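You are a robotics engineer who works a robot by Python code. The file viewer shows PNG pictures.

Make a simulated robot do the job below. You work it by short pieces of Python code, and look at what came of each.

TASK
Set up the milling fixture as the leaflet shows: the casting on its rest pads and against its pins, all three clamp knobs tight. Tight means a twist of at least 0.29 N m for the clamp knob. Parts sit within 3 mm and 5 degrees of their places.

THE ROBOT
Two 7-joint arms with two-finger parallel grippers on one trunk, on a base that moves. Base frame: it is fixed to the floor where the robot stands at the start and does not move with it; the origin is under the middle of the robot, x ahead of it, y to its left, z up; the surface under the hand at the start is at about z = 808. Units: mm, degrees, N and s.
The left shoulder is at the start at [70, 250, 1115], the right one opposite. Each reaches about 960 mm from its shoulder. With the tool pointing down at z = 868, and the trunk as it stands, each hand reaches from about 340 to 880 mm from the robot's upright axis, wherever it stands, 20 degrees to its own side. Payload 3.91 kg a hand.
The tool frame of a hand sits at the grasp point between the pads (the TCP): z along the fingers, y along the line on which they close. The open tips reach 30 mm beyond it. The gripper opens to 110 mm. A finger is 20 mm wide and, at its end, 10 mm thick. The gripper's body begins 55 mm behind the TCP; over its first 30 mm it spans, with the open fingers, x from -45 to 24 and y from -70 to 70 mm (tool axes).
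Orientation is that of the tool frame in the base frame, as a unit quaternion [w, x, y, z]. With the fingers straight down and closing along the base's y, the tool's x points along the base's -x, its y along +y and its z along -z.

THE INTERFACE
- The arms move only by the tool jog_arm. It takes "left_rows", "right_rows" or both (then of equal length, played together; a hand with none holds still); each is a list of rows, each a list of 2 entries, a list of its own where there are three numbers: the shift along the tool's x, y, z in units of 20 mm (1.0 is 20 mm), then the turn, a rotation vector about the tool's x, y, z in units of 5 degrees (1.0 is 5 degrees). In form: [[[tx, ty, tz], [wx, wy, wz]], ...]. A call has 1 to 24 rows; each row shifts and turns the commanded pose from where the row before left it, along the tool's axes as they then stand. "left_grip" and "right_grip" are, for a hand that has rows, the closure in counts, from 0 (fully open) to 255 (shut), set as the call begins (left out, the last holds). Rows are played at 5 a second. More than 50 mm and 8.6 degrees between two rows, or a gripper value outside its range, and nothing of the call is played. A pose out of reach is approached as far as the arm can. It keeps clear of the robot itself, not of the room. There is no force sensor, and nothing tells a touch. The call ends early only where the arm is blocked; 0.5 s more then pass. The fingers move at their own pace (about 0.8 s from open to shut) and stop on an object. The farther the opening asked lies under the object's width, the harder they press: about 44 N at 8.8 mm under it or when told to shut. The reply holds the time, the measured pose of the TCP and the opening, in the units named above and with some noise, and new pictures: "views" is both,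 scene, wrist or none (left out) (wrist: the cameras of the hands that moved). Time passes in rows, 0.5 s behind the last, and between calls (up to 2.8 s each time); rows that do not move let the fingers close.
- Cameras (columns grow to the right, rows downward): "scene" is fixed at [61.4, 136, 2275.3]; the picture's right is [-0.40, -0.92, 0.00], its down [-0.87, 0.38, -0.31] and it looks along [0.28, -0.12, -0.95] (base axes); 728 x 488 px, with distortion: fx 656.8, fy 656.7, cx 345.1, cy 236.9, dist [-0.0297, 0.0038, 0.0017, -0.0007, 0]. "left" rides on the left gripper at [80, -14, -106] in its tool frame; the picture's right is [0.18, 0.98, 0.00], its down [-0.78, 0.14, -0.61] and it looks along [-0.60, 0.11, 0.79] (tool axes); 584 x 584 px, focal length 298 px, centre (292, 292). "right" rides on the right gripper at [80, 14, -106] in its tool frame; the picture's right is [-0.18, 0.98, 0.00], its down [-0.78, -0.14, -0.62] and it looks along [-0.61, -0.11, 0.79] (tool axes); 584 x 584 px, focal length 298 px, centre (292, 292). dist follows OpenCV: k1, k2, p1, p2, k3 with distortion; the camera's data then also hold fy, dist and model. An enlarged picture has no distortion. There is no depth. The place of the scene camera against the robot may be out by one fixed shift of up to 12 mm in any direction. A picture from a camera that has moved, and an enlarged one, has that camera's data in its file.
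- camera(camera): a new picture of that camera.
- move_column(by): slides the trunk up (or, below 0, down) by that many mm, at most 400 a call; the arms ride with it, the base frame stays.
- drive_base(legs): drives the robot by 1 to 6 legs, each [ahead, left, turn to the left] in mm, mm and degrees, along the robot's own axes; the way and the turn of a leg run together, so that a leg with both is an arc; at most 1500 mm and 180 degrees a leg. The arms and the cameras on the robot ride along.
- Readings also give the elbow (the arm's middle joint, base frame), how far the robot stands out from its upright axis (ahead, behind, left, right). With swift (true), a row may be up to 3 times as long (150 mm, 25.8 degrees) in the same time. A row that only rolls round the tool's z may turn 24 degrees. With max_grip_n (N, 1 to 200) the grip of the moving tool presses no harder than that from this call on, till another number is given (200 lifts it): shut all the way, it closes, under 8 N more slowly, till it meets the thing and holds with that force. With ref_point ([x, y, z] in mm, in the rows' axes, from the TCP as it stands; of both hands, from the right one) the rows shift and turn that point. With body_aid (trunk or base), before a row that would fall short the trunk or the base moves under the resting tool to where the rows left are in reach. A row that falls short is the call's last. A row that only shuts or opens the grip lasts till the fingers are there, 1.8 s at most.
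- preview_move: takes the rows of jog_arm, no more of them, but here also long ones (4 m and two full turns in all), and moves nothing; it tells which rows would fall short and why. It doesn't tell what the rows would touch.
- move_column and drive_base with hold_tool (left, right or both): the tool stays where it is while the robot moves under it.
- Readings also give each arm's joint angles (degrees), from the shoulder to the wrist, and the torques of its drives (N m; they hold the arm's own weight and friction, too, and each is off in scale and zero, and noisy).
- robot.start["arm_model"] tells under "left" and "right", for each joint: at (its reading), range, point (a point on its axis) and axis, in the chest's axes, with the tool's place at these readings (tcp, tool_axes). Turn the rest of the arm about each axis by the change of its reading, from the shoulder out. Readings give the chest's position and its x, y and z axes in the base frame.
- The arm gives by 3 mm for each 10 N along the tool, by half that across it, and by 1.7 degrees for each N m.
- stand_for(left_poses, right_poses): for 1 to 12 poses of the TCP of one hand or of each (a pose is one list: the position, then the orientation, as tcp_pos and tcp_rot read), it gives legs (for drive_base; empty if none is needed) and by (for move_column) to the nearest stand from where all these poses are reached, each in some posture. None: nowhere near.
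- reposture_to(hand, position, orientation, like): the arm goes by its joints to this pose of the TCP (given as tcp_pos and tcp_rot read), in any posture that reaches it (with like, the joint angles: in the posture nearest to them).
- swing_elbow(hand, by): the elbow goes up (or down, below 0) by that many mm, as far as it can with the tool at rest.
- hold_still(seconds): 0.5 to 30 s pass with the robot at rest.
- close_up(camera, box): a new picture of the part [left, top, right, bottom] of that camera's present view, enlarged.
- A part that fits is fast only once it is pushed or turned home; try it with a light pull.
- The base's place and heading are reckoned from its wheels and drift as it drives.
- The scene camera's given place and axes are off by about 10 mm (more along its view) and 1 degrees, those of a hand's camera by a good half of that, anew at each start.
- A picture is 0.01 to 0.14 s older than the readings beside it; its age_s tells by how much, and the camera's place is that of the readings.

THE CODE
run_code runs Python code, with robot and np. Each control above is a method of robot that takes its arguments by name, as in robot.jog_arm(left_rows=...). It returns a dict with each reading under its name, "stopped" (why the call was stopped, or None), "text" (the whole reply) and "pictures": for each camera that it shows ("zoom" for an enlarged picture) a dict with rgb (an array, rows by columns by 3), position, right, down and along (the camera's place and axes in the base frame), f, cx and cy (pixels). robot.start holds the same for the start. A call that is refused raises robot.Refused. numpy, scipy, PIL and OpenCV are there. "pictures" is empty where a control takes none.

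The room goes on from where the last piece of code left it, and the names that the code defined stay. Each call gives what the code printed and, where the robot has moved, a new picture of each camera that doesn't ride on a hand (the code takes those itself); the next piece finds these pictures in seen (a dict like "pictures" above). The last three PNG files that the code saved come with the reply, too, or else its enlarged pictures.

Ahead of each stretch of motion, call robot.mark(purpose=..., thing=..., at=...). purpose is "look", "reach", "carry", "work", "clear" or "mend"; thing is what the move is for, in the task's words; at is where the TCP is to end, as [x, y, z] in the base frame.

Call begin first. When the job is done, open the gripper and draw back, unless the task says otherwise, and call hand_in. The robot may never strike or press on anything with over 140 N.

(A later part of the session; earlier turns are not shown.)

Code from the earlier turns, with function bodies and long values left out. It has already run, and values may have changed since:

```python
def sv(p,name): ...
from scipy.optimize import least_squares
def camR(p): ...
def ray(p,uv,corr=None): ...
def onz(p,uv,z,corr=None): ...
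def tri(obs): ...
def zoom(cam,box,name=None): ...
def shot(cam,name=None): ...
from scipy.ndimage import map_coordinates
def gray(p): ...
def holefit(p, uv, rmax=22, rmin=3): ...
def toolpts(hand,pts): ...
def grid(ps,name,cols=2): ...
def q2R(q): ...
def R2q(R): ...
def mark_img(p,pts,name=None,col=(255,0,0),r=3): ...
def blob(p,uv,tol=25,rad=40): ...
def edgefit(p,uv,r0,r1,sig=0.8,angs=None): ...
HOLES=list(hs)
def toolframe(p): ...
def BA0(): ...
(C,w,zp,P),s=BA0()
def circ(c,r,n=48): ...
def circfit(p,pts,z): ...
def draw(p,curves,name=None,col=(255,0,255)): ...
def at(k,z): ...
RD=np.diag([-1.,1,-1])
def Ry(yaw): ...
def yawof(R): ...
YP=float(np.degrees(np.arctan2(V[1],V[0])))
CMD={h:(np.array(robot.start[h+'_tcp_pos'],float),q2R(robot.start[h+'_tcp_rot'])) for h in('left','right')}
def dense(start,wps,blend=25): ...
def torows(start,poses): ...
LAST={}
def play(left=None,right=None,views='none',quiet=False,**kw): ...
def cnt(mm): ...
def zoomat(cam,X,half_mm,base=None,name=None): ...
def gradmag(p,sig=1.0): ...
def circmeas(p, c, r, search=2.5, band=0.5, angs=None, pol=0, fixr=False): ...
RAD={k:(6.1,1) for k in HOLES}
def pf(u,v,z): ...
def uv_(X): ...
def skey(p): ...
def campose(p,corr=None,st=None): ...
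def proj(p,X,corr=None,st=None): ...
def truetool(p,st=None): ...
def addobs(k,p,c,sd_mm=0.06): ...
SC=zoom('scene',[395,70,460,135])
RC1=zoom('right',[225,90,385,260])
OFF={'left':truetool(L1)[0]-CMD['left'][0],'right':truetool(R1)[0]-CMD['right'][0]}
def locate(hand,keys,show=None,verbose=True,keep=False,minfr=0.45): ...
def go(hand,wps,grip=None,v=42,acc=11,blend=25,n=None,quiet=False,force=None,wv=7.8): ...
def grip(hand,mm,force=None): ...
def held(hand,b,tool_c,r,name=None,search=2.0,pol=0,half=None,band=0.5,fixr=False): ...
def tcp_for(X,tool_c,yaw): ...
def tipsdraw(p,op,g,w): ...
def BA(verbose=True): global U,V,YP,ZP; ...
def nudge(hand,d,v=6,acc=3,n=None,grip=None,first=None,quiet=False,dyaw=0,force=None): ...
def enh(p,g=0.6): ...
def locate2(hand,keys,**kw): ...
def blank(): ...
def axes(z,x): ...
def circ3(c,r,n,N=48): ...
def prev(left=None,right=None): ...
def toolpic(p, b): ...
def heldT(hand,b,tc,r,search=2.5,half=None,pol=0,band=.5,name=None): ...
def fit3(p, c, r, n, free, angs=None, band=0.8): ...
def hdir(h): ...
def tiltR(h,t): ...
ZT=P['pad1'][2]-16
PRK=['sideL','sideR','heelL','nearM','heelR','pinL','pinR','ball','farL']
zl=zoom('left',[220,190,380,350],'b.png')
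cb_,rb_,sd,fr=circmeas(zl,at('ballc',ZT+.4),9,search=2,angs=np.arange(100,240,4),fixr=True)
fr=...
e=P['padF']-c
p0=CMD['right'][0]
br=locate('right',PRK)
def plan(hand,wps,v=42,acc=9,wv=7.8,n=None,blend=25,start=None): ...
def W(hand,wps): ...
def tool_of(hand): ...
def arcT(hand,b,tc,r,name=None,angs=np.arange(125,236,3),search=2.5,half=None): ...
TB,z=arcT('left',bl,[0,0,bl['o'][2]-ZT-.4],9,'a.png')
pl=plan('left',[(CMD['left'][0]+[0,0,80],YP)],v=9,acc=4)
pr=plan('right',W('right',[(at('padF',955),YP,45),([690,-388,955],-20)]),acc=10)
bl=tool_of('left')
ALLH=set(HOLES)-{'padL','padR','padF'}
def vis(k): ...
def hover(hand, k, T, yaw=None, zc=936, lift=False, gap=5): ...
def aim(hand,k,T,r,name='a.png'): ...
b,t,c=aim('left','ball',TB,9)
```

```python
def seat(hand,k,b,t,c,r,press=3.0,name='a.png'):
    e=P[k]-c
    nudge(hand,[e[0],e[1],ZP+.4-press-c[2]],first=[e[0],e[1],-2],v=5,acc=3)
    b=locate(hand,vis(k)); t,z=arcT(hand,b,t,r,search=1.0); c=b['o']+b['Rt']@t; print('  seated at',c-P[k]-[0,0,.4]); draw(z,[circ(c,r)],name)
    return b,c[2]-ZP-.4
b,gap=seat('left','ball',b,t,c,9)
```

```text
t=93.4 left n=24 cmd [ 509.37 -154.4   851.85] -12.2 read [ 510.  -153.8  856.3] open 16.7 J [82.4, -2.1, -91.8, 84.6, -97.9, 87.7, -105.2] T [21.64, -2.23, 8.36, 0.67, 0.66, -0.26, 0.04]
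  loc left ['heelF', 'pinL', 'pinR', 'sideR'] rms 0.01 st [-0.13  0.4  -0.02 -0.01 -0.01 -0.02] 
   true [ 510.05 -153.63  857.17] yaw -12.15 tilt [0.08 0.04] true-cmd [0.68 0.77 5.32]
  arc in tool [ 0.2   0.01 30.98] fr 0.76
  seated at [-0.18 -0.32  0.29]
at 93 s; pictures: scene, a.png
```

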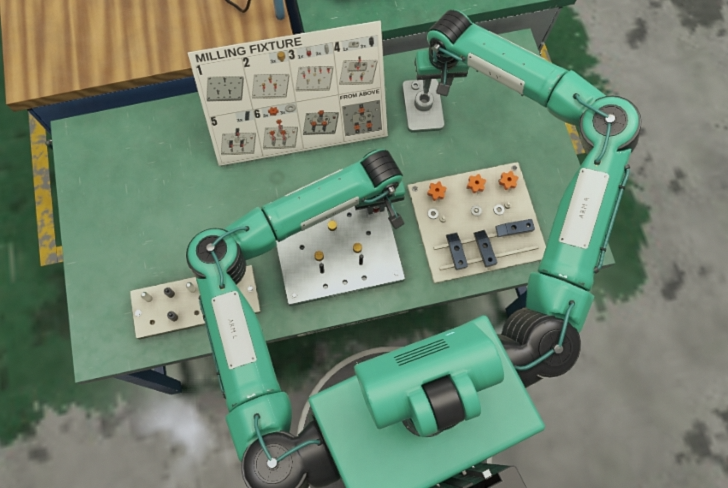

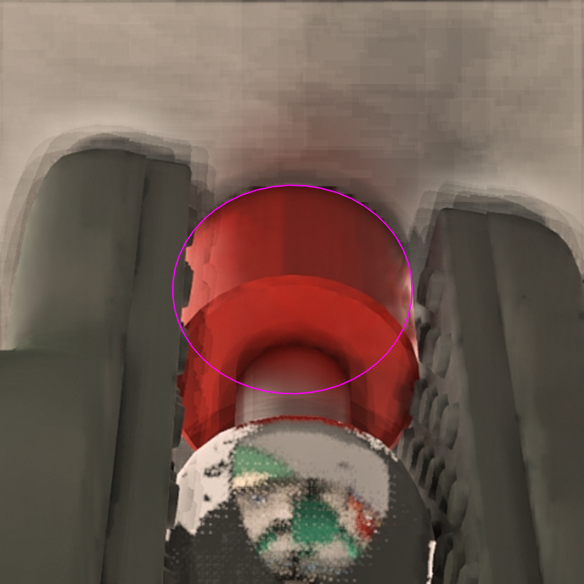

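```python
import inspect
def plan(hand,wps,v=42,acc=9,wv=7.8,n=None,blend=25,start=None):
    st=start or CMD[hand]; pos,par,sl=dense(st,wps,blend); Rr=sl(par)
    dl=np.linalg.norm(np.diff(pos,axis=0),axis=1); da=np.degrees((Rr[:-1].inv()*Rr[1:]).magnitude())
    ds=np.maximum(dl,da*42/wv)+1e-7; s=np.r_[0,np.cumsum(ds)]
    seg=np.minimum(par.astype(int),len(wps)-1); vm=np.array([wps[i][3] if len(wps[i])>3 else v for i in seg],float); vm=np.minimum(vm,42.)
    vm[0]=min(vm[0],acc*.35); vm[-1]=min(vm[-1],acc*.2)
    for i in range(1,len(vm)): vm[i]=min(vm[i],np.sqrt(vm[i-1]**2+2*acc*ds[i-1]))
    for i in range(len(vm)-2,-1,-1): vm[i]=min(vm[i],np.sqrt(vm[i+1]**2+1.7*acc*ds[i]))
    T=np.r_[0,np.cumsum(2*ds/(vm[1:]+vm[:-1]))]; N=n or max(1,int(np.ceil(T[-1]-.05)))
    si=np.interp(np.arange(1,N+1)/N*T[-1],T,s)
    pp=np.stack([np.interp(si,s,pos[:,j]) for j in range(3)],1); RRs=sl(np.clip(np.interp(si,s,par),0,len(wps))).as_matrix()
    return [(pp[i],RRs[i]) for i in range(N)]
def release(hand,mm,thing,up=3.0):
    p=CMD[hand][0]+OFF[hand]; robot.mark(purpose='clear',thing=thing,at=[float(x) for x in np.round(p+[0,0,up])])
    return play(**{hand:[(CMD[hand][0]+[0,0,up],CMD[hand][1])],hand+'_grip':cnt(mm)})
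def fetch(hand,k,zg,thing,zc=930):
    robot.mark(purpose='reach',thing=thing,at=[float(x) for x in np.round(at(k,zg))])
    p=CMD[hand][0]+OFF[hand]
    go(hand,[(np.r_[p[:2],zc],None,30),(at(k,zc),YP,30),(at(k,zg),YP,0,28)],acc=11)
ALLH.discard('ball'); release('left',32,'tooling ball')
OFF['left']=np.array([0.3,1.1,1.6])
fetch('left','pin1',ZT+38,'locating pin')
b=locate('left',['th1','th2','bLr']); t,z=arcT('left',b,[0,0,b['o'][2]-ZT-.4],8,'a.png',half=30)
```

```text
t=94.8 left n=1 cmd [ 509.37 -154.4   854.85] -12.2 read [ 510.4 -151.6  855.8] open 31.6 J [82.4, -1.9, -91.8, 84.8, -97.8, 87.7, -105.2] T [25.01, -0.06, 9.96, -0.43, -0.01, 0.05, 0.02]
t=99.0 left n=16 cmd [489.77 205.55 856.85] -12.2 read [490.1 205.2 858.5] open 31.6 J [79.1, 50.2, -88.2, 119.5, -99.6, 87.6, -122.8] T [21.05, 2.5, 10.06, -0.18, 0.08, 0.1, 0.16]
  loc left ['th1', 'th2'] rms 0.12 st [ 0.12 -0.05 -0.36  0.01 -0.   -0.08] 
   true [489.9  205.86 858.66] yaw -12.22 tilt [ 0.02 -0.02] true-cmd [0.12 0.31 1.81]
  arc in tool [-0.1   1.88 37.81] fr 0.3
at 99 s; pictures: scene, a.png
```

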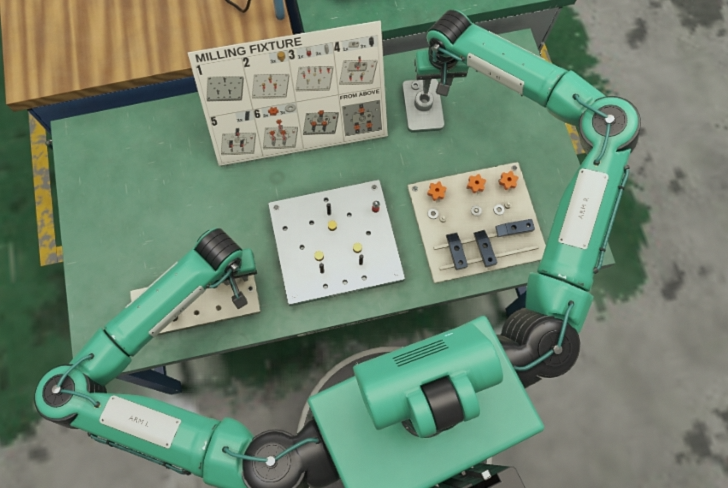

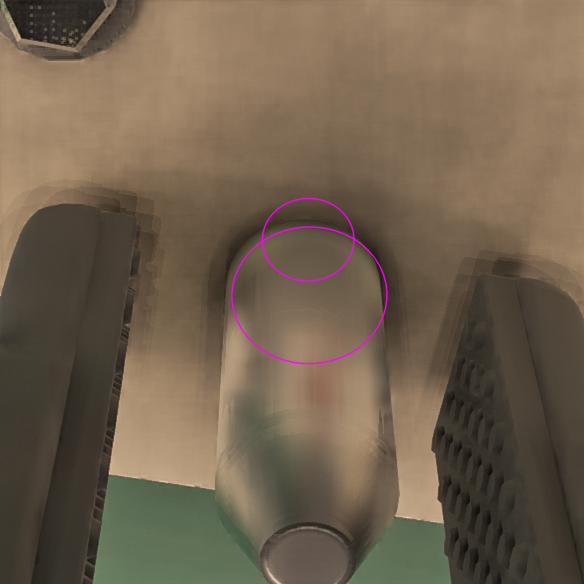

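```python
grip('left',0)
b=locate('left',['th1','th2','bLr'])
HP=P['pin1'][2]-ZT
tt,t2,z=heldT('left',b,[0,0,b['o'][2]-ZT-HP],3.65,search=1.5,half=12,name='a.png')
TP=np.r_[tt[:2],b['o'][2]-ZT-.4]
z=zoomat('left',b['o']+b['Rt']@[0,0,20],30,b); q=toolpic(z,b); draw(q,[circ(RD@TP,8),circ(RD@TP+[0,0,35],8)],'b.png')
```

```text
t=99.6 left n=1 cmd [489.77 205.55 856.85] -12.2 read [490.3 205.5 858.1] open 15.0 J [79.1, 50.2, -88.3, 119.4, -99.6, 87.6, -122.8] T [20.14, 1.85, 9.8, 0.64, 0.19, 0.08, 0.12]
  loc left ['th1', 'th2', 'bLr'] rms 0.07 st [ 0.12 -0.36  0.05 -0.   -0.   -0.04] 
   true [490.11 205.82 858.7 ] yaw -12.17 tilt [-0.03 -0.01] true-cmd [0.34 0.27 1.86]
  in tool [-0.08 -0.13 -5.82] r 3.582 fr 0.54 by size [-1.65  0.17 -3.8 ]
at 100 s; pictures: scene, a.png, b.png
```

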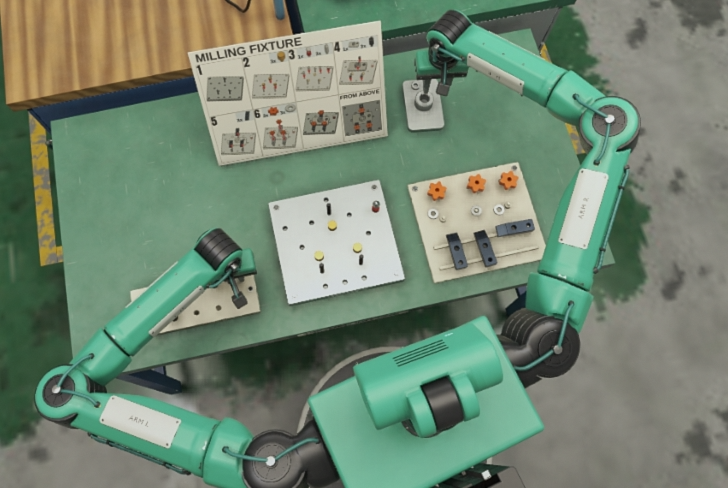

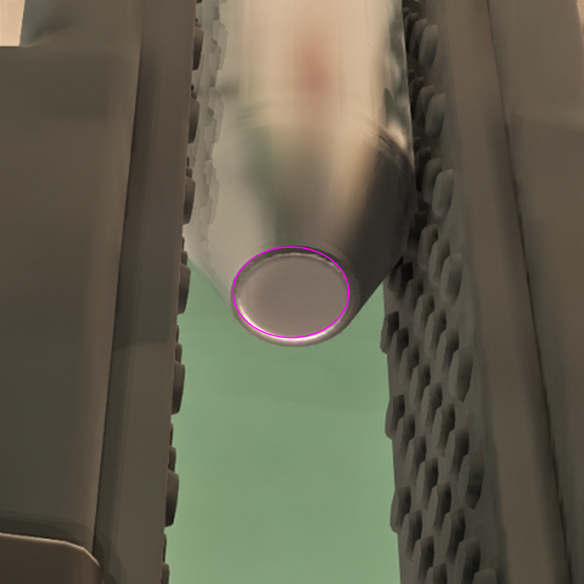

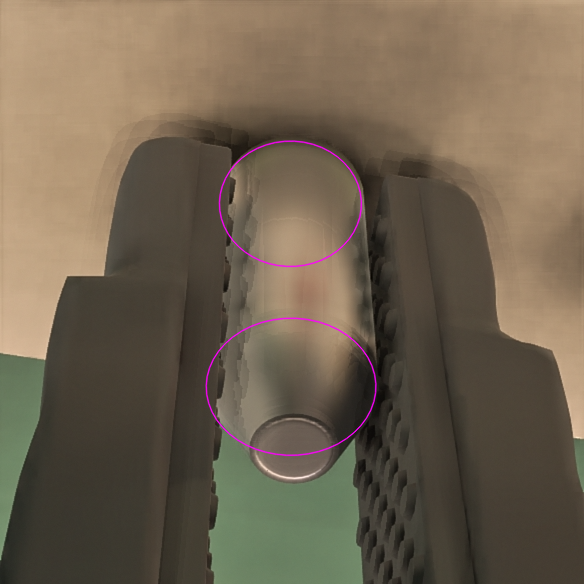

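```python
TP=np.array([-0.3,0,TP[2]])
robot.mark(purpose='carry',thing='locating pin',at=[float(x) for x in np.round(at('pinR',ZP+38))])
OFF['left']=np.array([0.4,0.8,1.7])
hover('left','pinR',TP,zc=942,lift=True)
b,t,c=aim('left','pinR',TP,8.3)
```

```text
t=105.0 left n=22 cmd [522.73 -92.48 881.05] -12.2 read [523.7 -91.1 882.5] open 15.0 J [83.5, 6.8, -89.3, 91.8, -96.8, 90.0, -107.2] T [25.61, 0.24, 11.48, -0.17, 0.22, -0.15, -0.01]
  loc left ['farL', 'pinL', 'sideL', 'sideR'] rms 0.02 st [-0.98  0.14  0.79  0.03 -0.02 -0.02] 
   true [524.3  -90.65 883.22] yaw -12.17 tilt [-0.02  0.06] true-cmd [1.56 1.82 2.17]
  arc in tool [ 0.18 -0.04 37.86] fr 0.95
  off hole [ 0.67  1.13 19.87]
at 105 s; pictures: scene, a.png
```

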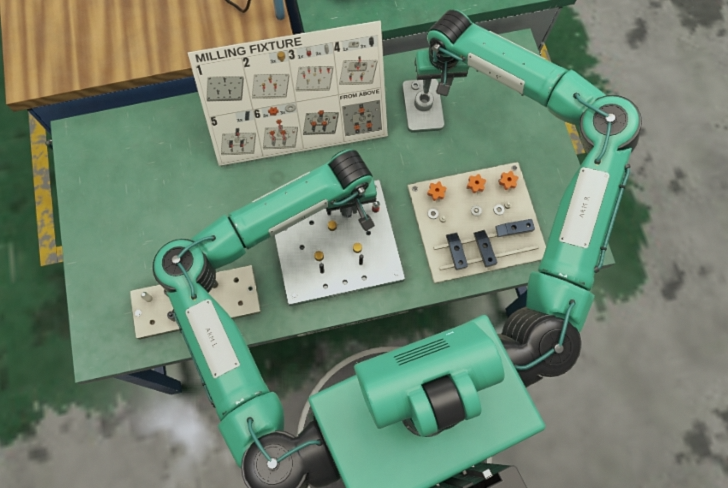

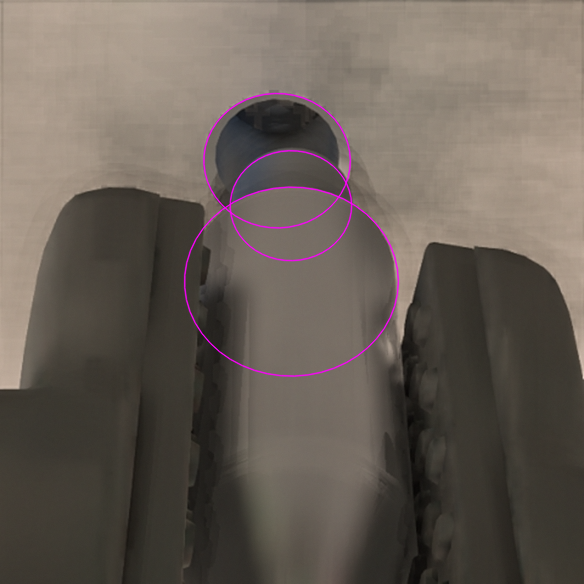

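```python
robot.mark(purpose='work',thing='locating pin',at=[float(x) for x in np.round(at('pinR',ZP+38))])
b,gap=seat('left','pinR',b,t,c,8.3,press=5.0); z0=b['o'][2]
nudge('left',[0,0,b['o'][2]-CMD['left'][0][2]-2.0+1.8],n=2)
b=locate('left',vis('pinR')); print('rise',b['o'][2]-z0)
```

```text
t=106.6 left n=7 cmd [522.06 -93.61 856.58] -12.2 read [524.2 -91.9 862. ] open 15.0 J [82.1, 6.6, -90.6, 91.2, -98.2, 88.5, -107.4] T [20.09, -0.39, 6.41, -0.74, -0.07, -0.26, -0.03]
  loc left ['farL', 'pinL', 'sideL', 'sideR'] rms 0.03 st [ 0.21  1.36 -0.46 -0.   -0.04  0.05] 
   true [523.4  -91.91 863.64] yaw -12.18 tilt [ 0.11 -0.01] true-cmd [1.34 1.69 7.06]
  arc in tool [ 0.21  0.07 37.86] fr 0.76
  seated at [-0.15 -0.07 -0.12]
t=107.5 left n=2 cmd [522.06 -93.61 863.44] -12.2 read [523.6 -91.3 864.7] open 15.0 J [82.3, 6.5, -90.5, 91.2, -98.0, 88.8, -107.2] T [26.69, -2.0, 11.89, 0.52, 0.2, -0.16, 0.14]
  loc left ['farL', 'pinL', 'sideL', 'sideR'] rms 0.02 st [ 0.29 -0.48  0.42  0.01 -0.02  0.06] 
   true [523.56 -92.2  865.22] yaw -12.18 tilt [0.03 0.16] true-cmd [1.5  1.41 1.78]
rise 1.5841633654270026
at 107 s; pictures: scene, a.png
```

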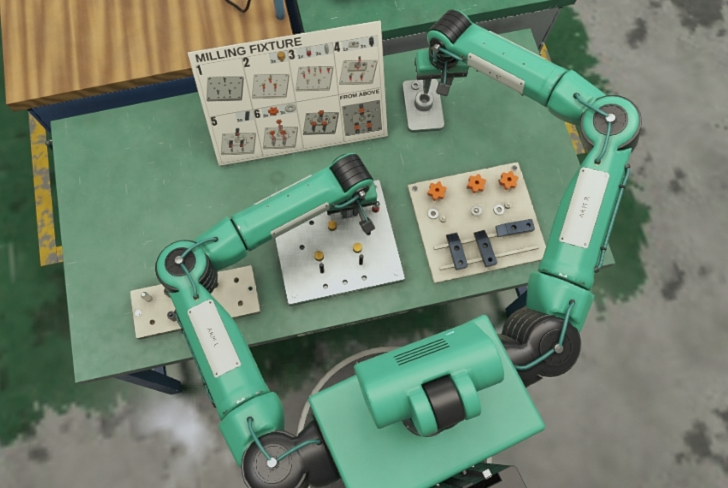

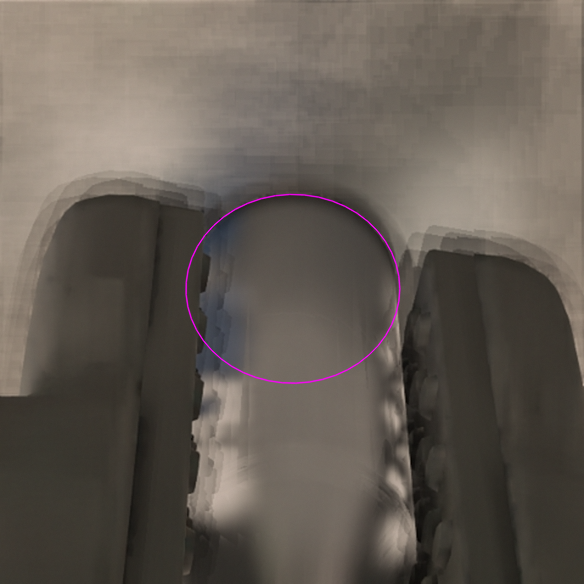

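```python
nudge('left',[0,0,-2.8],n=1); ALLH.discard('pinR'); release('left',32,'locating pin',up=1.0)
def pin_pick(k,keys):
    OFF['left']=np.array([0.3,0.9,1.7]); fetch('left',k,ZT+38,'locating pin')
    b=locate('left',keys); tt,t2,z=heldT('left',b,[0,0,b['o'][2]-ZT-HP],3.65,search=3,half=14)
    if np.abs(tt[:2]).max()>3: sv(z,'a.png'); return None
    grip('left',0)
    if not 14<LAST['left_opening']<17: return None
    b=locate('left',keys); return np.array([tt[0],0,b['o'][2]-ZT-.4])
TP=pin_pick('pin2',['th1','th2','th3'])
if TP is not None:
    robot.mark(purpose='carry',thing='locating pin',at=[float(x) for x in np.round(at('pinL',ZP+38))])
    OFF['left']=np.array([0.8,1.3,1.9]); hover('left','pinL',TP,zc=942,lift=True)
    b,t,c=aim('left','pinL',TP,8.3)
```

```text
t=107.9 left n=1 cmd [522.06 -93.61 860.64] -12.2 read [523.3 -92.  863.1] open 15.0 J [82.2, 6.5, -90.7, 91.3, -98.3, 88.6, -107.1] T [23.67, -1.67, 9.97, 0.68, 0.63, -0.25, -0.05]
t=108.4 left n=1 cmd [522.06 -93.61 861.64] -12.2 read [522.3 -92.8 862.4] open 31.8 J [82.2, 6.5, -90.7, 91.5, -98.3, 88.7, -107.0] T [26.0, 0.01, 11.54, 0.2, 0.11, 0.06, 0.05]
t=112.8 left n=17 cmd [510.95 303.25 856.75] -12.2 read [510.4 304.7 858.1] open 31.8 J [79.6, 61.4, -87.4, 115.7, -97.8, 86.1, -137.7] T [18.58, 2.19, 10.33, 0.5, 0.06, 0.18, 0.01]
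  loc left ['th1', 'th2', 'th3'] rms 0.11 st [-0.17  0.74 -1.41  0.05 -0.01 -0.07] 
   true [511.21 303.68 858.89] yaw -12.32 tilt [0.09 0.12] true-cmd [0.26 0.43 2.14]
  in tool [ 0.34  0.91 -5.63] r 3.37 fr 0.72 by size [-6.45  2.28  3.14]
t=113.4 left n=1 cmd [510.95 303.25 856.75] -12.2 read [510.6 305.1 858.2] open 14.9 J [79.6, 61.4, -87.4, 115.6, -97.7, 86.1, -137.8] T [19.07, 3.56, 10.81, -0.71, 0.07, 0.07, 0.09]
  loc left ['th1', 'th2', 'th3'] rms 0.11 st [-0.08  0.84 -1.44  0.05 -0.01 -0.06] 
   true [511.39 304.07 858.97] yaw -12.31 tilt [0.02 0.11] true-cmd [0.44 0.82 2.22]
t=118.9 left n=22 cmd [541.96  -5.23 881.12] -12.2 read [542.1  -3.9 885.3] open 14.9 J [84.0, 18.4, -88.2, 98.7, -96.0, 90.8, -111.9] T [25.18, 0.46, 11.22, 0.56, 0.06, 0.0, 0.0]
  loc left ['heelF', 'farL', 'sideL', 'sideR'] rms 0.02 st [-0.52 -0.28 -0.07  0.01 -0.02  0.04] 
   true [541.66  -4.53 884.31] yaw -12.21 tilt [0.08 0.14] true-cmd [-0.3   0.7   3.19]
  arc in tool [ 0.6  -0.07 38.12] fr 0.84
  off hole [-1.32 -0.52 20.69]
at 119 s; pictures: scene, a.png
```

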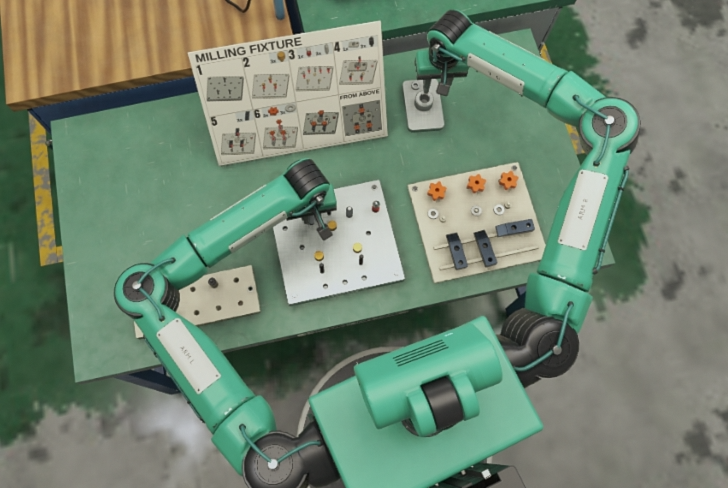

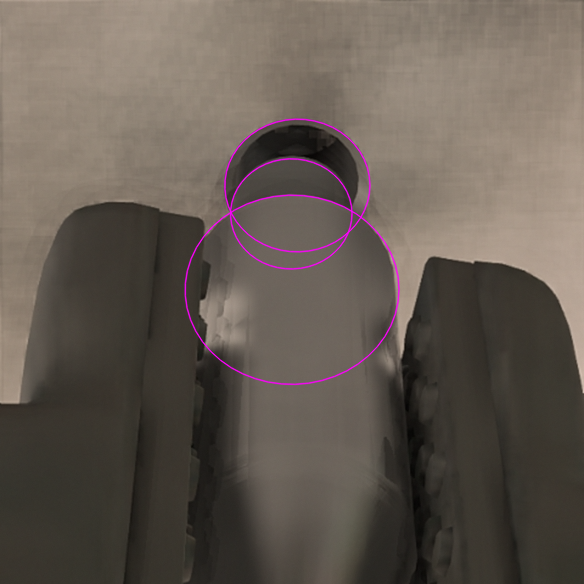

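```python
b,gap=seat('left','pinL',b,t,c,8.3,press=3.0,name='b.png')
if abs(gap)<0.8:
    ALLH.discard('pinL'); release('left',32,'locating pin')
    TP=pin_pick('pin3',['th1','th2','th3','bLl'])
    if TP is not None:
        robot.mark(purpose='carry',thing='locating pin',at=[float(x) for x in np.round(at('sideL',ZP+38))])
        OFF['left']=np.array([0.1,0.9,2.2]); hover('left','sideL',TP,zc=935,lift=True)
        b,t,c=aim('left','sideL',TP,8.3)
```

```text
t=120.3 left n=6 cmd [543.27  -4.71 857.83] -12.2 read [543.   -4.2 864.9] open 14.9 J [82.4, 18.4, -89.3, 97.9, -97.6, 89.2, -112.6] T [19.86, 0.63, 6.69, -1.65, -0.29, 0.08, 0.0]
  loc left ['heelF', 'farL', 'sideL', 'sideR'] rms 0.02 st [ 0.06  0.31 -0.44  0.01 -0.03  0.02] 
   true [543.2   -3.84 864.63] yaw -12.19 tilt [ 0.08 -0.  ] true-cmd [-0.08  0.87  6.79]
  arc in tool [ 0.61 -0.17 38.12] fr 0.92
  seated at [ 0.19 -0.02  0.6 ]
t=121.1 left n=1 cmd [543.27  -4.71 860.83] -12.2 read [543.6  -3.9 862.3] open 31.9 J [82.4, 18.5, -89.4, 98.0, -97.7, 89.2, -112.6] T [25.48, 0.23, 10.73, -0.34, 0.1, 0.08, -0.02]
t=125.7 left n=17 cmd [532.29 401.04 856.75] -12.2 read [533.7 403.7 857.3] open 31.9 J [78.2, 69.0, -85.5, 107.4, -96.2, 84.8, -153.6] T [17.73, 3.68, 10.86, -0.16, 0.07, 0.05, 0.06]
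  loc left ['th2', 'th3', 'bLl'] rms 0.15 st [ 0.82 -0.36 -0.33 -0.   -0.01  0.02] 
   true [533.81 402.17 857.7 ] yaw -12.2 tilt [ 0.03 -0.  ] true-cmd [1.52 1.13 0.95]
  in tool [ 1.32 -0.41 -6.82] r 3.366 fr 0.74 by size [-5.49  0.87  1.99]
t=126.3 left n=1 cmd [532.29 401.04 856.75] -12.2 read [533.2 401.9 857.5] open 15.0 J [78.2, 69.0, -85.5, 107.5, -96.1, 84.9, -153.5] T [17.59, 3.53, 10.58, -0.35, 0.09, -0.03, 0.03]
  loc left ['th2', 'th3', 'bLl'] rms 0.15 st [ 0.82 -0.33 -0.35 -0.01 -0.    0.02] 
   true [533.21 401.79 857.8 ] yaw -12.21 tilt [-0.03 -0.02] true-cmd [0.92 0.75 1.06]
t=131.6 left n=24 cmd [498.43  39.08 879.66] -12.2 read [498.8  38.3 880.4] open 15.0 J [83.4, 25.7, -88.9, 110.0, -96.5, 90.3, -108.0] T [24.72, -0.19, 11.08, -0.72, -0.05, -0.02, 0.07]
  loc left ['sideR'] rms 0.0 st [ 0.86 -0.06  0.28 -0.   -0.    0.01] 
   true [498.55  38.81 880.95] yaw -12.16 tilt [-0.09  0.02] true-cmd [ 0.12 -0.27  1.29]
  arc in tool [ 1.04 -0.08 36.96] fr 0.89
  off hole [ 0.23 -1.29 18.5 ]
at 132 s; pictures: scene, b.png, a.png
```

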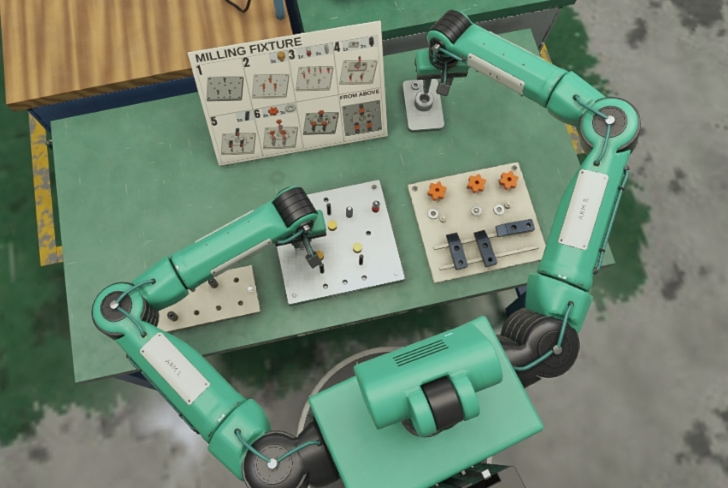

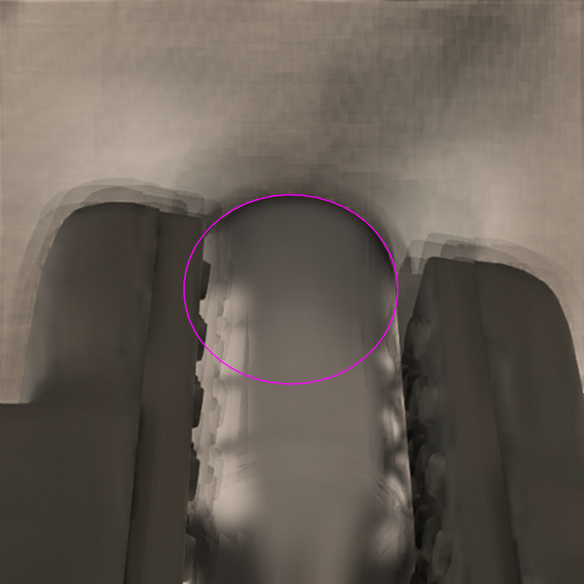

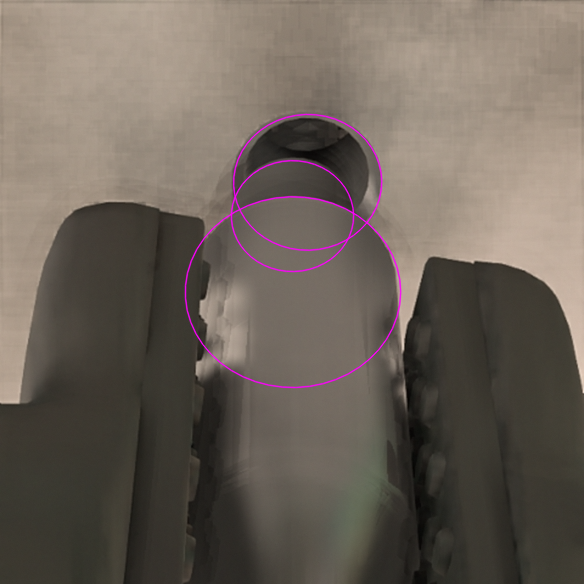

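```python
b,gap=seat('left','sideL',b,t,c,8.3,press=3.0,name='b.png')
br=tool_of('right'); shot('right','a.png')
RC2=zoom('right',[200,90,400,300],'c.png')
```

```text
t=133.0 left n=6 cmd [498.2   40.37 858.56] -12.2 read [498.8  39.  862.6] open 15.0 J [81.9, 25.9, -89.9, 109.5, -98.3, 89.1, -108.5] T [21.42, 2.07, 8.47, -0.88, -0.2, 0.1, 0.07]
  loc left [] rms None st [0. 0. 0. 0. 0. 0.] 
   true [499.23  39.55 863.99] yaw -12.28 tilt [-0.01 -0.06] true-cmd [ 1.04 -0.82  5.43]
  arc in tool [ 1.04 -0.09 36.96] fr 0.92
  seated at [ 0.96 -0.61  1.14]
at 133 s; pictures: scene, b.png, a.png, c.png
```

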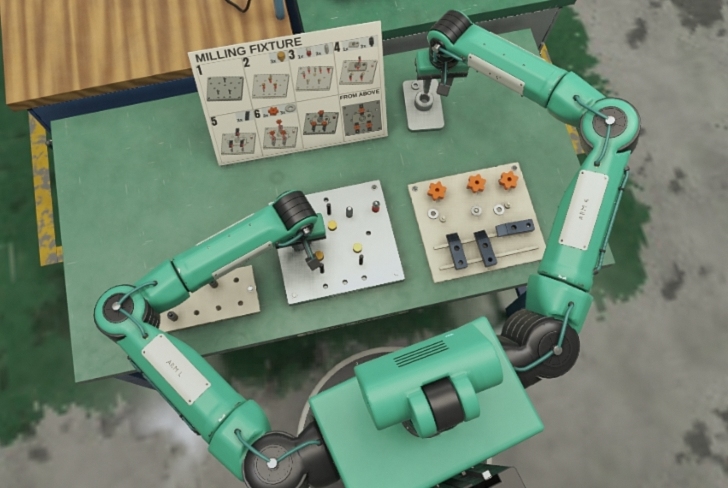

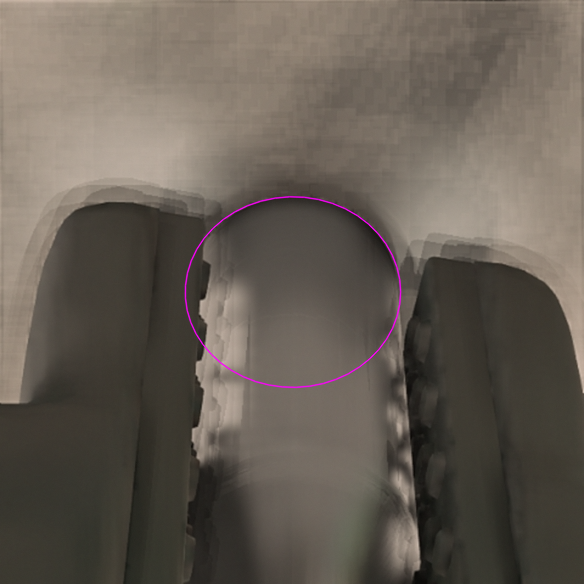

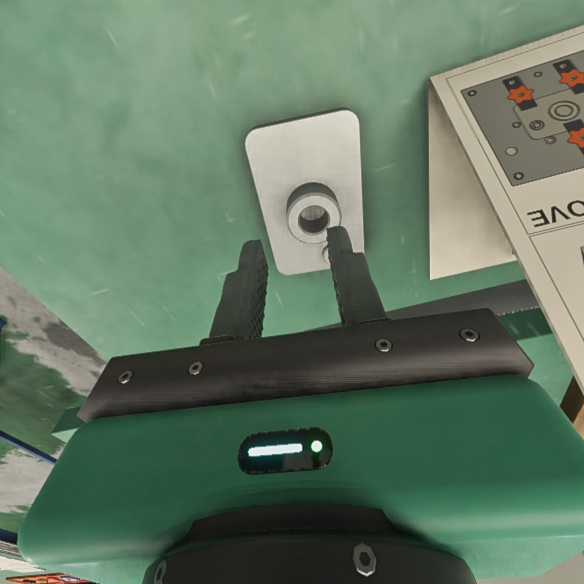

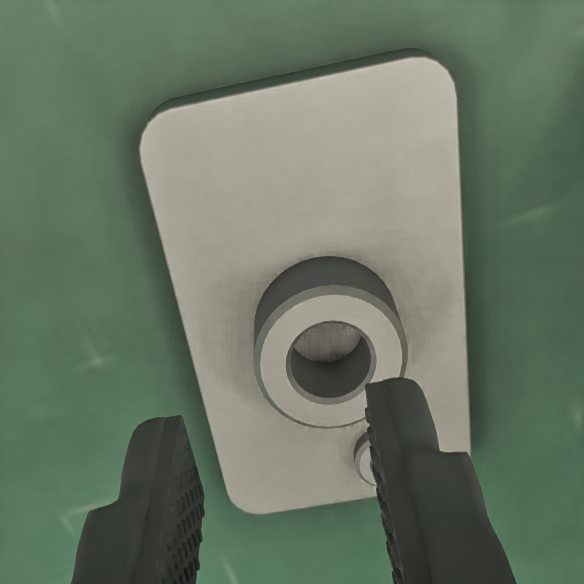

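```python
for k,h in(('tL','padL'),('tR','padR'),('tF','padF')): P[k]=P[h]+[0,0,16]; RAD[k]=(10.0,0)
def vis(k): return [h for h in HOLES if h in ALLH and h!=k]+EXTRA
EXTRA=['tL','tR','tF']
b=locate('left',vis('sideL')); print(b['o']+b['Rt']@t-P['sideL']-[0,0,.4])
def rectpts(x,z,m=14,n=12):
    cx,cy,th,L,Wd=x; a=hdir(th); n_=hdir(th+90); c=np.array([cx,cy,z]); pts=[];nr=[];sid=[]
    for i,(d,e,hl,hw) in enumerate(((a,n_,L/2,Wd/2),(-a,n_,L/2,Wd/2),(n_,a,Wd/2,L/2),(-n_,a,Wd/2,L/2))):
        for s_ in np.linspace(-hw+m,hw-m,n): pts.append(c+d*hl+e*s_); nr.append(d); sid.append(i)
    return np.array(pts),np.array(nr),np.array(sid)
def rectfit(p,x,z,band=2.5,pol=-1,m=14,fix=False,sides=(0,1,2,3),n=16):
    im=gradmag(p); x=np.array(x,float); x0=x.copy()
    def samp(X):
        u=proj(p,X)-.5; return np.stack([map_coordinates(im[...,j],[u[...,1],u[...,0]],order=1,mode='nearest') for j in range(3)],-1)
    for bd in (band,band/2,band/4):
        pts,nr,sid=rectpts(x,z,m,n); rs=np.linspace(-bd,bd,101); X=pts[:,None]+nr[:,None]*rs[None,:,None]
        d=samp(X+nr[:,None]*.12)-samp(X-nr[:,None]*.12); g=np.linalg.norm(d,axis=-1) if pol==0 else pol*d.sum(-1)
        k=g.argmax(1); E=X[np.arange(len(pts)),k]; ok=(k>0)&(k<100)&np.isin(sid,sides)&(g.max(1)>2)
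        def f(y):
            q,nn,_=rectpts(y,z,m,n); return np.r_[((E-q)*nn).sum(1)[ok],(y[3:]-x0[3:])*(10 if fix else .01),(y[:3]-x0[:3])*.01]
        s_=least_squares(f,x,loss='cauchy',f_scale=.15); x=s_.x
    r=s_.fun[:-5]; return x,[int((np.abs(r[sid[ok]==i])<.2).sum()) for i in range(4)]
def rectline(x,z):
    cx,cy,th,L,Wd=x; a=hdir(th); n_=hdir(th+90); c=np.array([cx,cy,z]); return np.array([c+a*L/2*i+n_*Wd/2*j for i,j in((1,1),(1,-1),(-1,-1),(-1,1))])
RAD['boss']=(21,-1); print(P['boss'])
br=locate('right',['boss'])
ZC=P['boss'][2]-25
for zc_ in (ZC-2,ZC,ZC+2):
  for p in (RC1,RC2,SC):
    x,nn=rectfit(p,[P['boss'][0],P['boss'][1],-20,139,89],zc_,band=4); print(round(zc_,1),x,nn)
x,nn=rectfit(RC2,x,ZC); draw(RC2,[rectline(x,ZC),circ(at('boss',ZC),23),circ(P['boss'],21)],'a.png')
```

```text
loc left ['tL', 'tR', 'tF'] rms 0.04 st [-0.81  0.9  -0.37 -0.01 -0.02  0.03] 
   true [498.42  40.45 863.62] yaw -12.25 tilt [ 0.01 -0.07] true-cmd [0.23 0.08 5.06]
[0.16 0.29 0.77]
[ 716.43 -385.83  843.33]
  loc right [] rms None st [0. 0. 0. 0. 0. 0.] 
   true [ 689.03 -389.04  953.58] yaw -19.92 tilt [0.15 0.15] true-cmd [-0.97 -1.74  1.38]
816.3 [ 715.99 -385.79  -19.87  138.8    89.2 ] [16, 16, 16, 16]
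816.3 [ 715.44 -385.62  -19.74  137.04   88.08] [10, 16, 15, 16]
816.3 [ 715.84 -385.5   -19.92  139.22   89.64] [11, 16, 16, 16]
818.3 [ 715.32 -385.54  -19.87  137.88   88.62] [16, 16, 16, 16]
818.3 [ 714.62 -385.31  -19.73  135.94   87.39] [11, 16, 15, 16]
818.3 [ 714.93 -384.78  -19.92  139.02   89.52] [11, 16, 16, 16]
820.3 [ 714.65 -385.29  -19.88  136.96   88.04] [16, 16, 16, 16]
820.3 [ 717.49 -386.31  -19.79  142.68   86.78] [1, 16, 15, 15]
820.3 [ 714.03 -384.06  -19.92  138.83   89.39] [11, 16, 16, 16]
at 133 s; pictures: a.png
```

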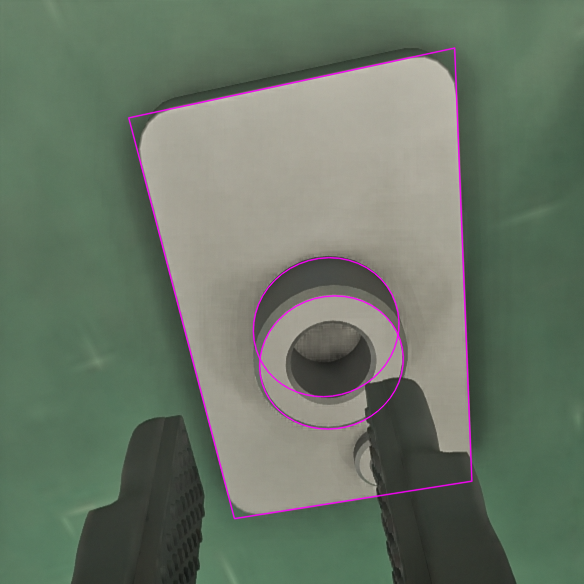

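```python
ALLH.discard('sideL'); release('left',32,'locating pin')
YC=-19.87; ZTAB=ZP-22
OFF['left']=np.array([0.4,0.9,1.7]); OFF['right']=np.array([-0.7,-1.0,2.2])
robot.mark(purpose='reach',thing='casting (left hand: heel post)',at=[716,-386,850])
p=CMD['left'][0]+OFF['left']
pl=plan('left',W('left',[(np.r_[p[:2],928],None,30),(at('hs1',928),YP,30),(at('hs1',ZT+36),YP,0,28)]),acc=11)
pr=plan('right',W('right',[(at('boss',900),YC,25),(at('boss',ZTAB+13+34),YC,0,20)]),acc=6,n=len(pl))
play(left=pl,right=pr,right_grip=cnt(64))
br=locate('right',['boss']); t,t2,z=heldT('right',br,br['Rt'].T@(P['boss']-br['o']),21,pol=-1,search=3,half=45,name='a.png'); shot('right','c.png')
bl=locate('left',['th1','th2','th3','bLr']); th,t2h,z=heldT('left',bl,[0,0,bl['o'][2]-ZT-29],8.65,search=2.5,half=26,name='b.png')
```

```text
t=134.4 left n=1 cmd [498.2   40.37 861.56] -12.2 read [498.7  41.5 863.1] open 31.7 J [81.9, 26.0, -89.9, 109.7, -98.2, 89.1, -108.4] T [23.66, 1.5, 10.96, 0.54, 0.13, -0.04, 0.08]
t=137.8 left n=12 cmd [501.   254.55 854.75] -12.2 read [501.  256.1 858. ] open 31.7 J [78.5, 56.2, -87.2, 117.8, -98.9, 86.9, -130.5] T [20.0, 2.47, 9.86, 0.24, 0.23, 0.18, 0.06]
t=137.8 right n=12 cmd [ 717.13 -384.83  848.3 ] -19.9 read [ 717.1 -384.9  851.7] open 63.4 J [100.0, 41.0, -120.9, 68.1, -73.2, 70.3, -137.8] T [34.12, -0.94, 11.12, -3.08, -0.07, 0.08, 0.02]
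  loc right [] rms None st [0. 0. 0. 0. 0. 0.] 
   true [ 716.61 -384.76  850.96] yaw -20.08 tilt [0.09 0.08] true-cmd [-0.52  0.07  2.66]
  in tool [ 1.47 -1.34  7.63] r 20.528 fr 0.71 by size [-0.45 -1.66 10.44]
  loc left ['th1', 'th2', 'bLr'] rms 0.21 st [-0.59  0.29  1.24 -0.06  0.    0.08] 
   true [501.55 255.61 857.9 ] yaw -12.15 tilt [-0.18 -0.13] true-cmd [0.55 1.06 3.16]
  in tool [0.34 0.29 8.46] r 8.983 fr 0.49 by size [ 3.37 -0.3   4.02]
at 138 s; pictures: scene, a.png, c.png, b.png
```

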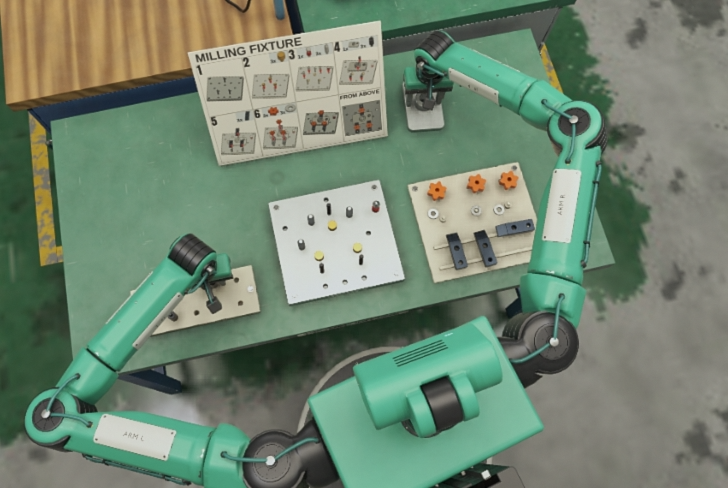

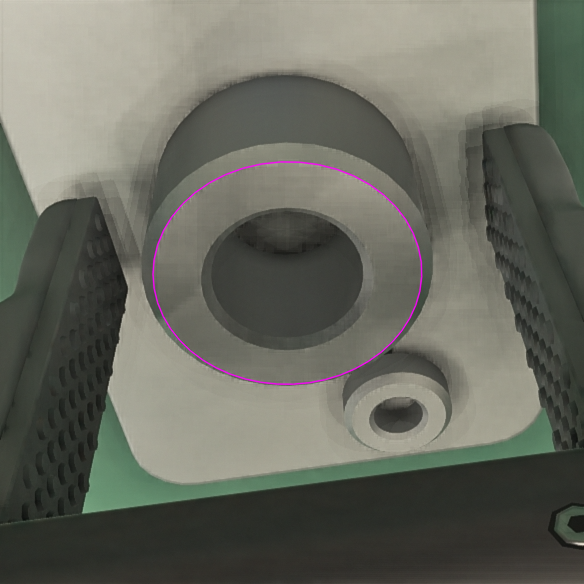

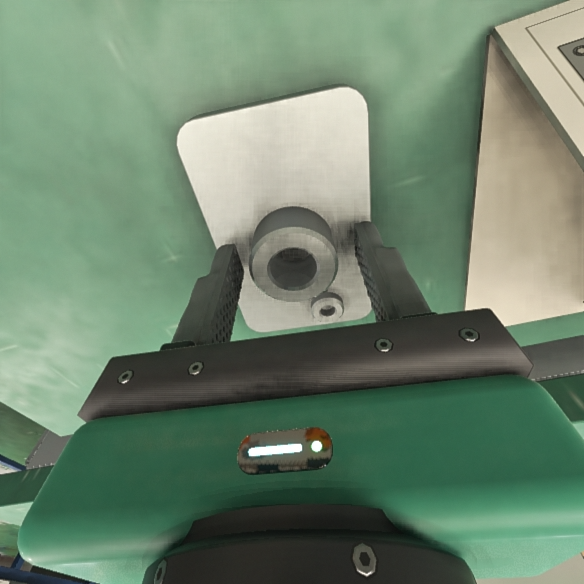

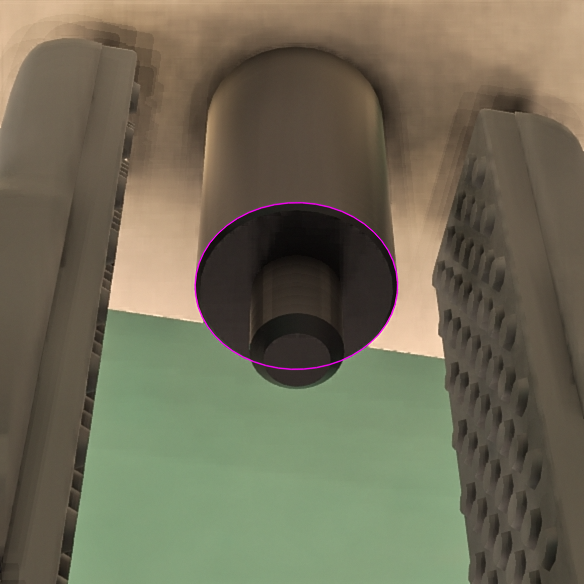

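```python
play(right=[(CMD['right'][0]+br['Rt']@np.array([0,-1.5,1.5]),CMD['right'][1])])
play(left=[CMD['left']],right=[CMD['right']],left_grip=255,right_grip=255)
def castT(b,zt0,x0=None,name=None):
    z=zoom('right',[150,60,410,345]); q=toolpic(z,b); best=None
    x=np.array(x0 if x0 is not None else [0,0,0,139.4,89.4],float); zz=-zt0
    for it in range(3):
        x,nn=rectfit(q,x,zz,band=3 if it==0 else 1.5,pol=0)
        k=(139.4/x[3]+89.4/x[4])/2; cam=q['position']; c=cam+(np.r_[x[:2],zz]-cam)*k; print('  ',x,zz,nn); x=np.r_[c[:2],x[2],139.4,89.4]; zz=c[2]
    if name: draw(q,[rectline(x,zz)],name)
    return x,zz
br=tool_of('right'); xc,zc_=castT(br,33,name='a.png'); print(xc,zc_,br['o'])
bl=locate('left',['th1','th2','th3','bLr']); TH,z=arcT('left',bl,[0,0,bl['o'][2]-ZT-.4],9,'b.png')
```

```text
t=138.3 right n=1 cmd [ 716.61 -386.24  846.8 ] -19.9 read [ 716.2 -386.9  850.2] open 63.4 J [99.9, 41.2, -120.9, 68.2, -73.3, 70.1, -137.9] T [33.39, -0.76, 11.23, -2.39, -0.07, 0.07, -0.14]
t=139.4 left n=1 cmd [501.   254.55 854.75] -12.2 read [502.  255.7 855.7] open 16.7 J [78.5, 56.2, -87.2, 117.7, -98.9, 86.9, -130.6] T [19.14, 3.6, 10.3, 0.21, 0.07, 0.17, 0.04]
t=139.4 right n=1 cmd [ 716.61 -386.24  846.8 ] -19.9 read [ 716.  -386.9  849.9] open 43.6 J [99.8, 41.2, -120.9, 68.1, -73.3, 70.2, -138.0] T [34.74, -0.22, 10.87, -2.08, -0.29, -0.39, 0.05]
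   [ -0.15   0.16   0.16 139.33  87.27] -33 [14, 16, 10, 11]
   [  0.92   0.05   0.21 141.04  88.31] -34.8402618653991 [13, 16, 10, 11]
   [  0.95   0.04   0.21 141.09  88.34] -34.89560016347454 [13, 16, 10, 11]
[  0.95   0.04   0.21 139.4   89.4 ] -34.898776952382576 [ 716.53 -386.33  850.41]
  loc left ['th1', 'th2', 'bLr'] rms 0.21 st [-0.59 -0.59  1.16 -0.07  0.    0.08] 
   true [501.5  255.96 857.28] yaw -12.11 tilt [-0.2  -0.09] true-cmd [0.5  1.41 2.54]
  arc in tool [ 0.54  0.03 36.44] fr 0.59
at 139 s; pictures: scene, a.png, b.png
```

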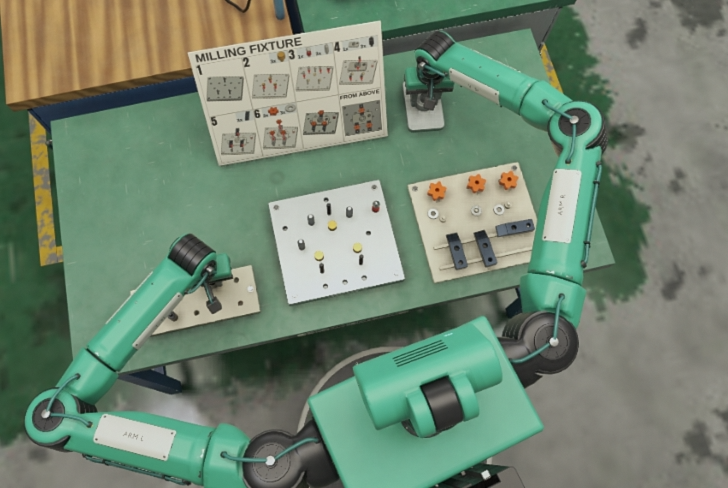

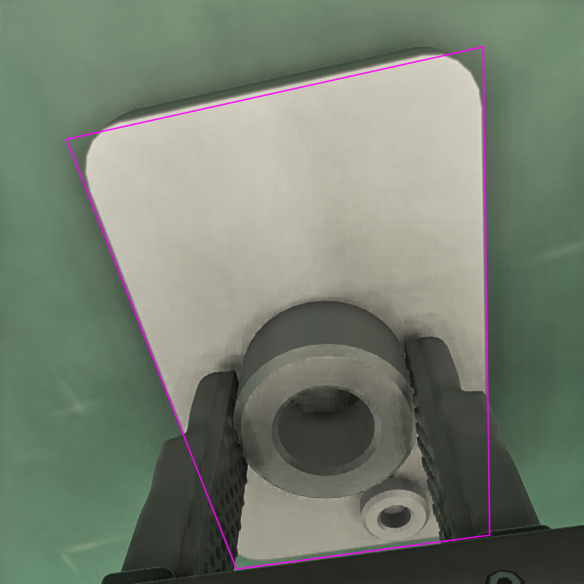

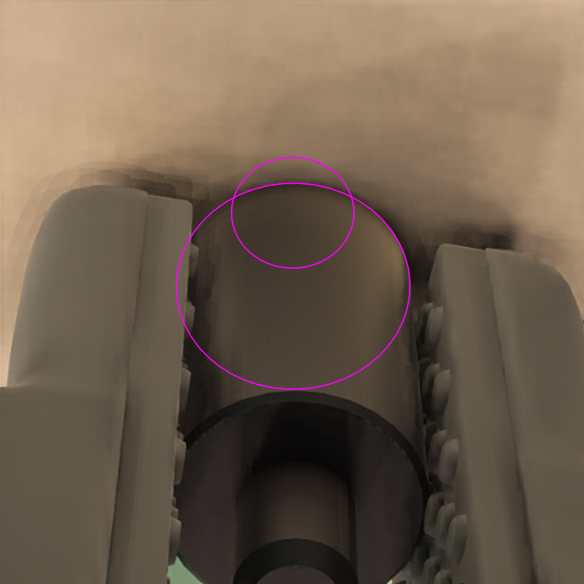

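```python
def castT(b,x0,zt0,name=None,box=(150,60,410,345)):
    z=zoom('right',box); q=toolpic(z,b); x=np.array(x0,float); zz=-zt0
    for it in range(3):
        x,nn=rectfit(q,x,zz,band=3 if it==0 else 1.5,pol=0,sides=(1,2,3))
        near=x[:2]-hdir(x[2])[:2]*x[3]/2; k=89.4/x[4]; cam=q['position']; c=cam+(np.r_[near,zz]-cam)*k
        x=np.r_[c[:2]+hdir(x[2])[:2]*69.7,x[2],139.4,89.4]; zz=c[2]
    print('  casting',x[:3],round(-zz,2),nn)
    if name: draw(q,[rectline(x,zz)],name)
    return x,-zz,z
xc,zc_,z1=castT(br,[0,0,0.2,139.4,89.4],36)
t,t2,z=heldT('right',br,[0,0,9],21,pol=0,search=3,half=40)
robot.mark(purpose='carry',thing='casting',at=[482,-37,891])
nudge('right',[0,0,30],v=6,acc=3)
br=tool_of('right'); xc2,zc2,z2=castT(br,xc,zc_,'a.png'); t,t2,z=heldT('right',br,t2,21,pol=0,search=3,half=40); print(br['o'],br['o']-CMD['right'][0],br['Rt'][:2,2]*57.3)
```

```text
casting [ 0.26 -0.18  0.16] 36.46 [0, 16, 9, 8]
  in tool [-0.55 -0.02  9.  ] r 21.046 fr 0.56 by size [-0.36  0.01  8.73]
t=141.3 right n=7 cmd [ 716.61 -386.24  876.8 ] -19.9 read [ 717.1 -387.3  878.3] open 43.6 J [103.4, 41.2, -122.5, 68.8, -71.3, 72.0, -138.2] T [38.41, -2.15, 13.21, -2.64, 0.11, 0.23, -0.07]
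  casting [ 0.28 -0.11  0.21] 36.56 [0, 16, 10, 9]
  in tool [-0.47 -0.    8.73] r 21.053 fr 0.68 by size [-0.25  0.03  8.42]
[ 716.82 -387.09  879.39] [ 0.2  -0.85  2.6 ] [-0.04  0.23]
at 141 s; pictures: scene, a.png
```

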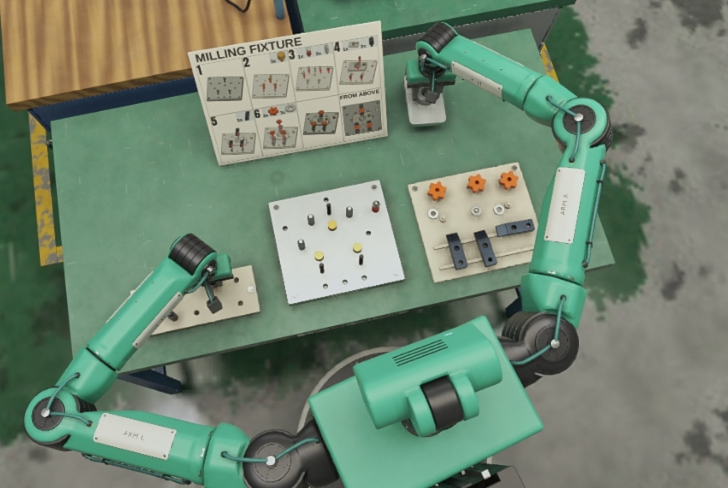

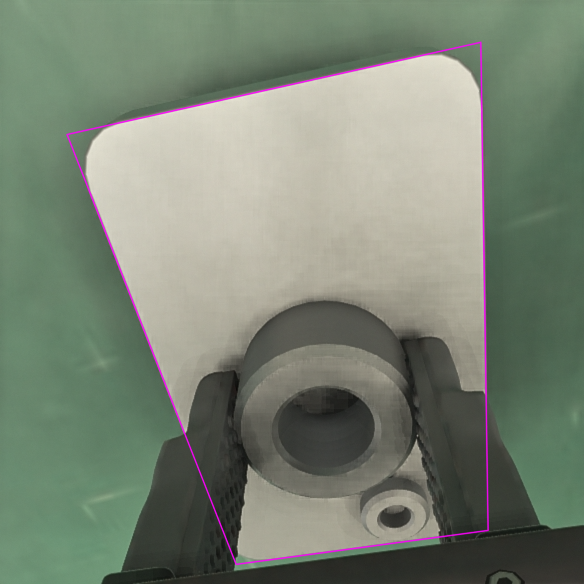

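```python
OFF['right']=np.array([-0.3,-0.7,1.6]); YD=YP-90-0.2
p=CMD['right'][0]+OFF['right']
wps=[(p+[0,0,35],None,0,9),(np.r_[p[:2],948],None,25,14),(pf(270,270,950),YC-25,70,24),(pf(4,98,948),YD,25,24),(pf(4,98,ZP+16+5+49.5),YD,0,12)]
pr=plan('right',W('right',wps),acc=5); print(len(pr))
idx=np.linspace(0,len(pr)-1,24).astype(int); print(robot.preview_move(right_rows=torows(CMD['right'],[pr[i] for i in idx]))['text'])
```

```text
34
every row is in reach
at 141 s; pictures: scene
```

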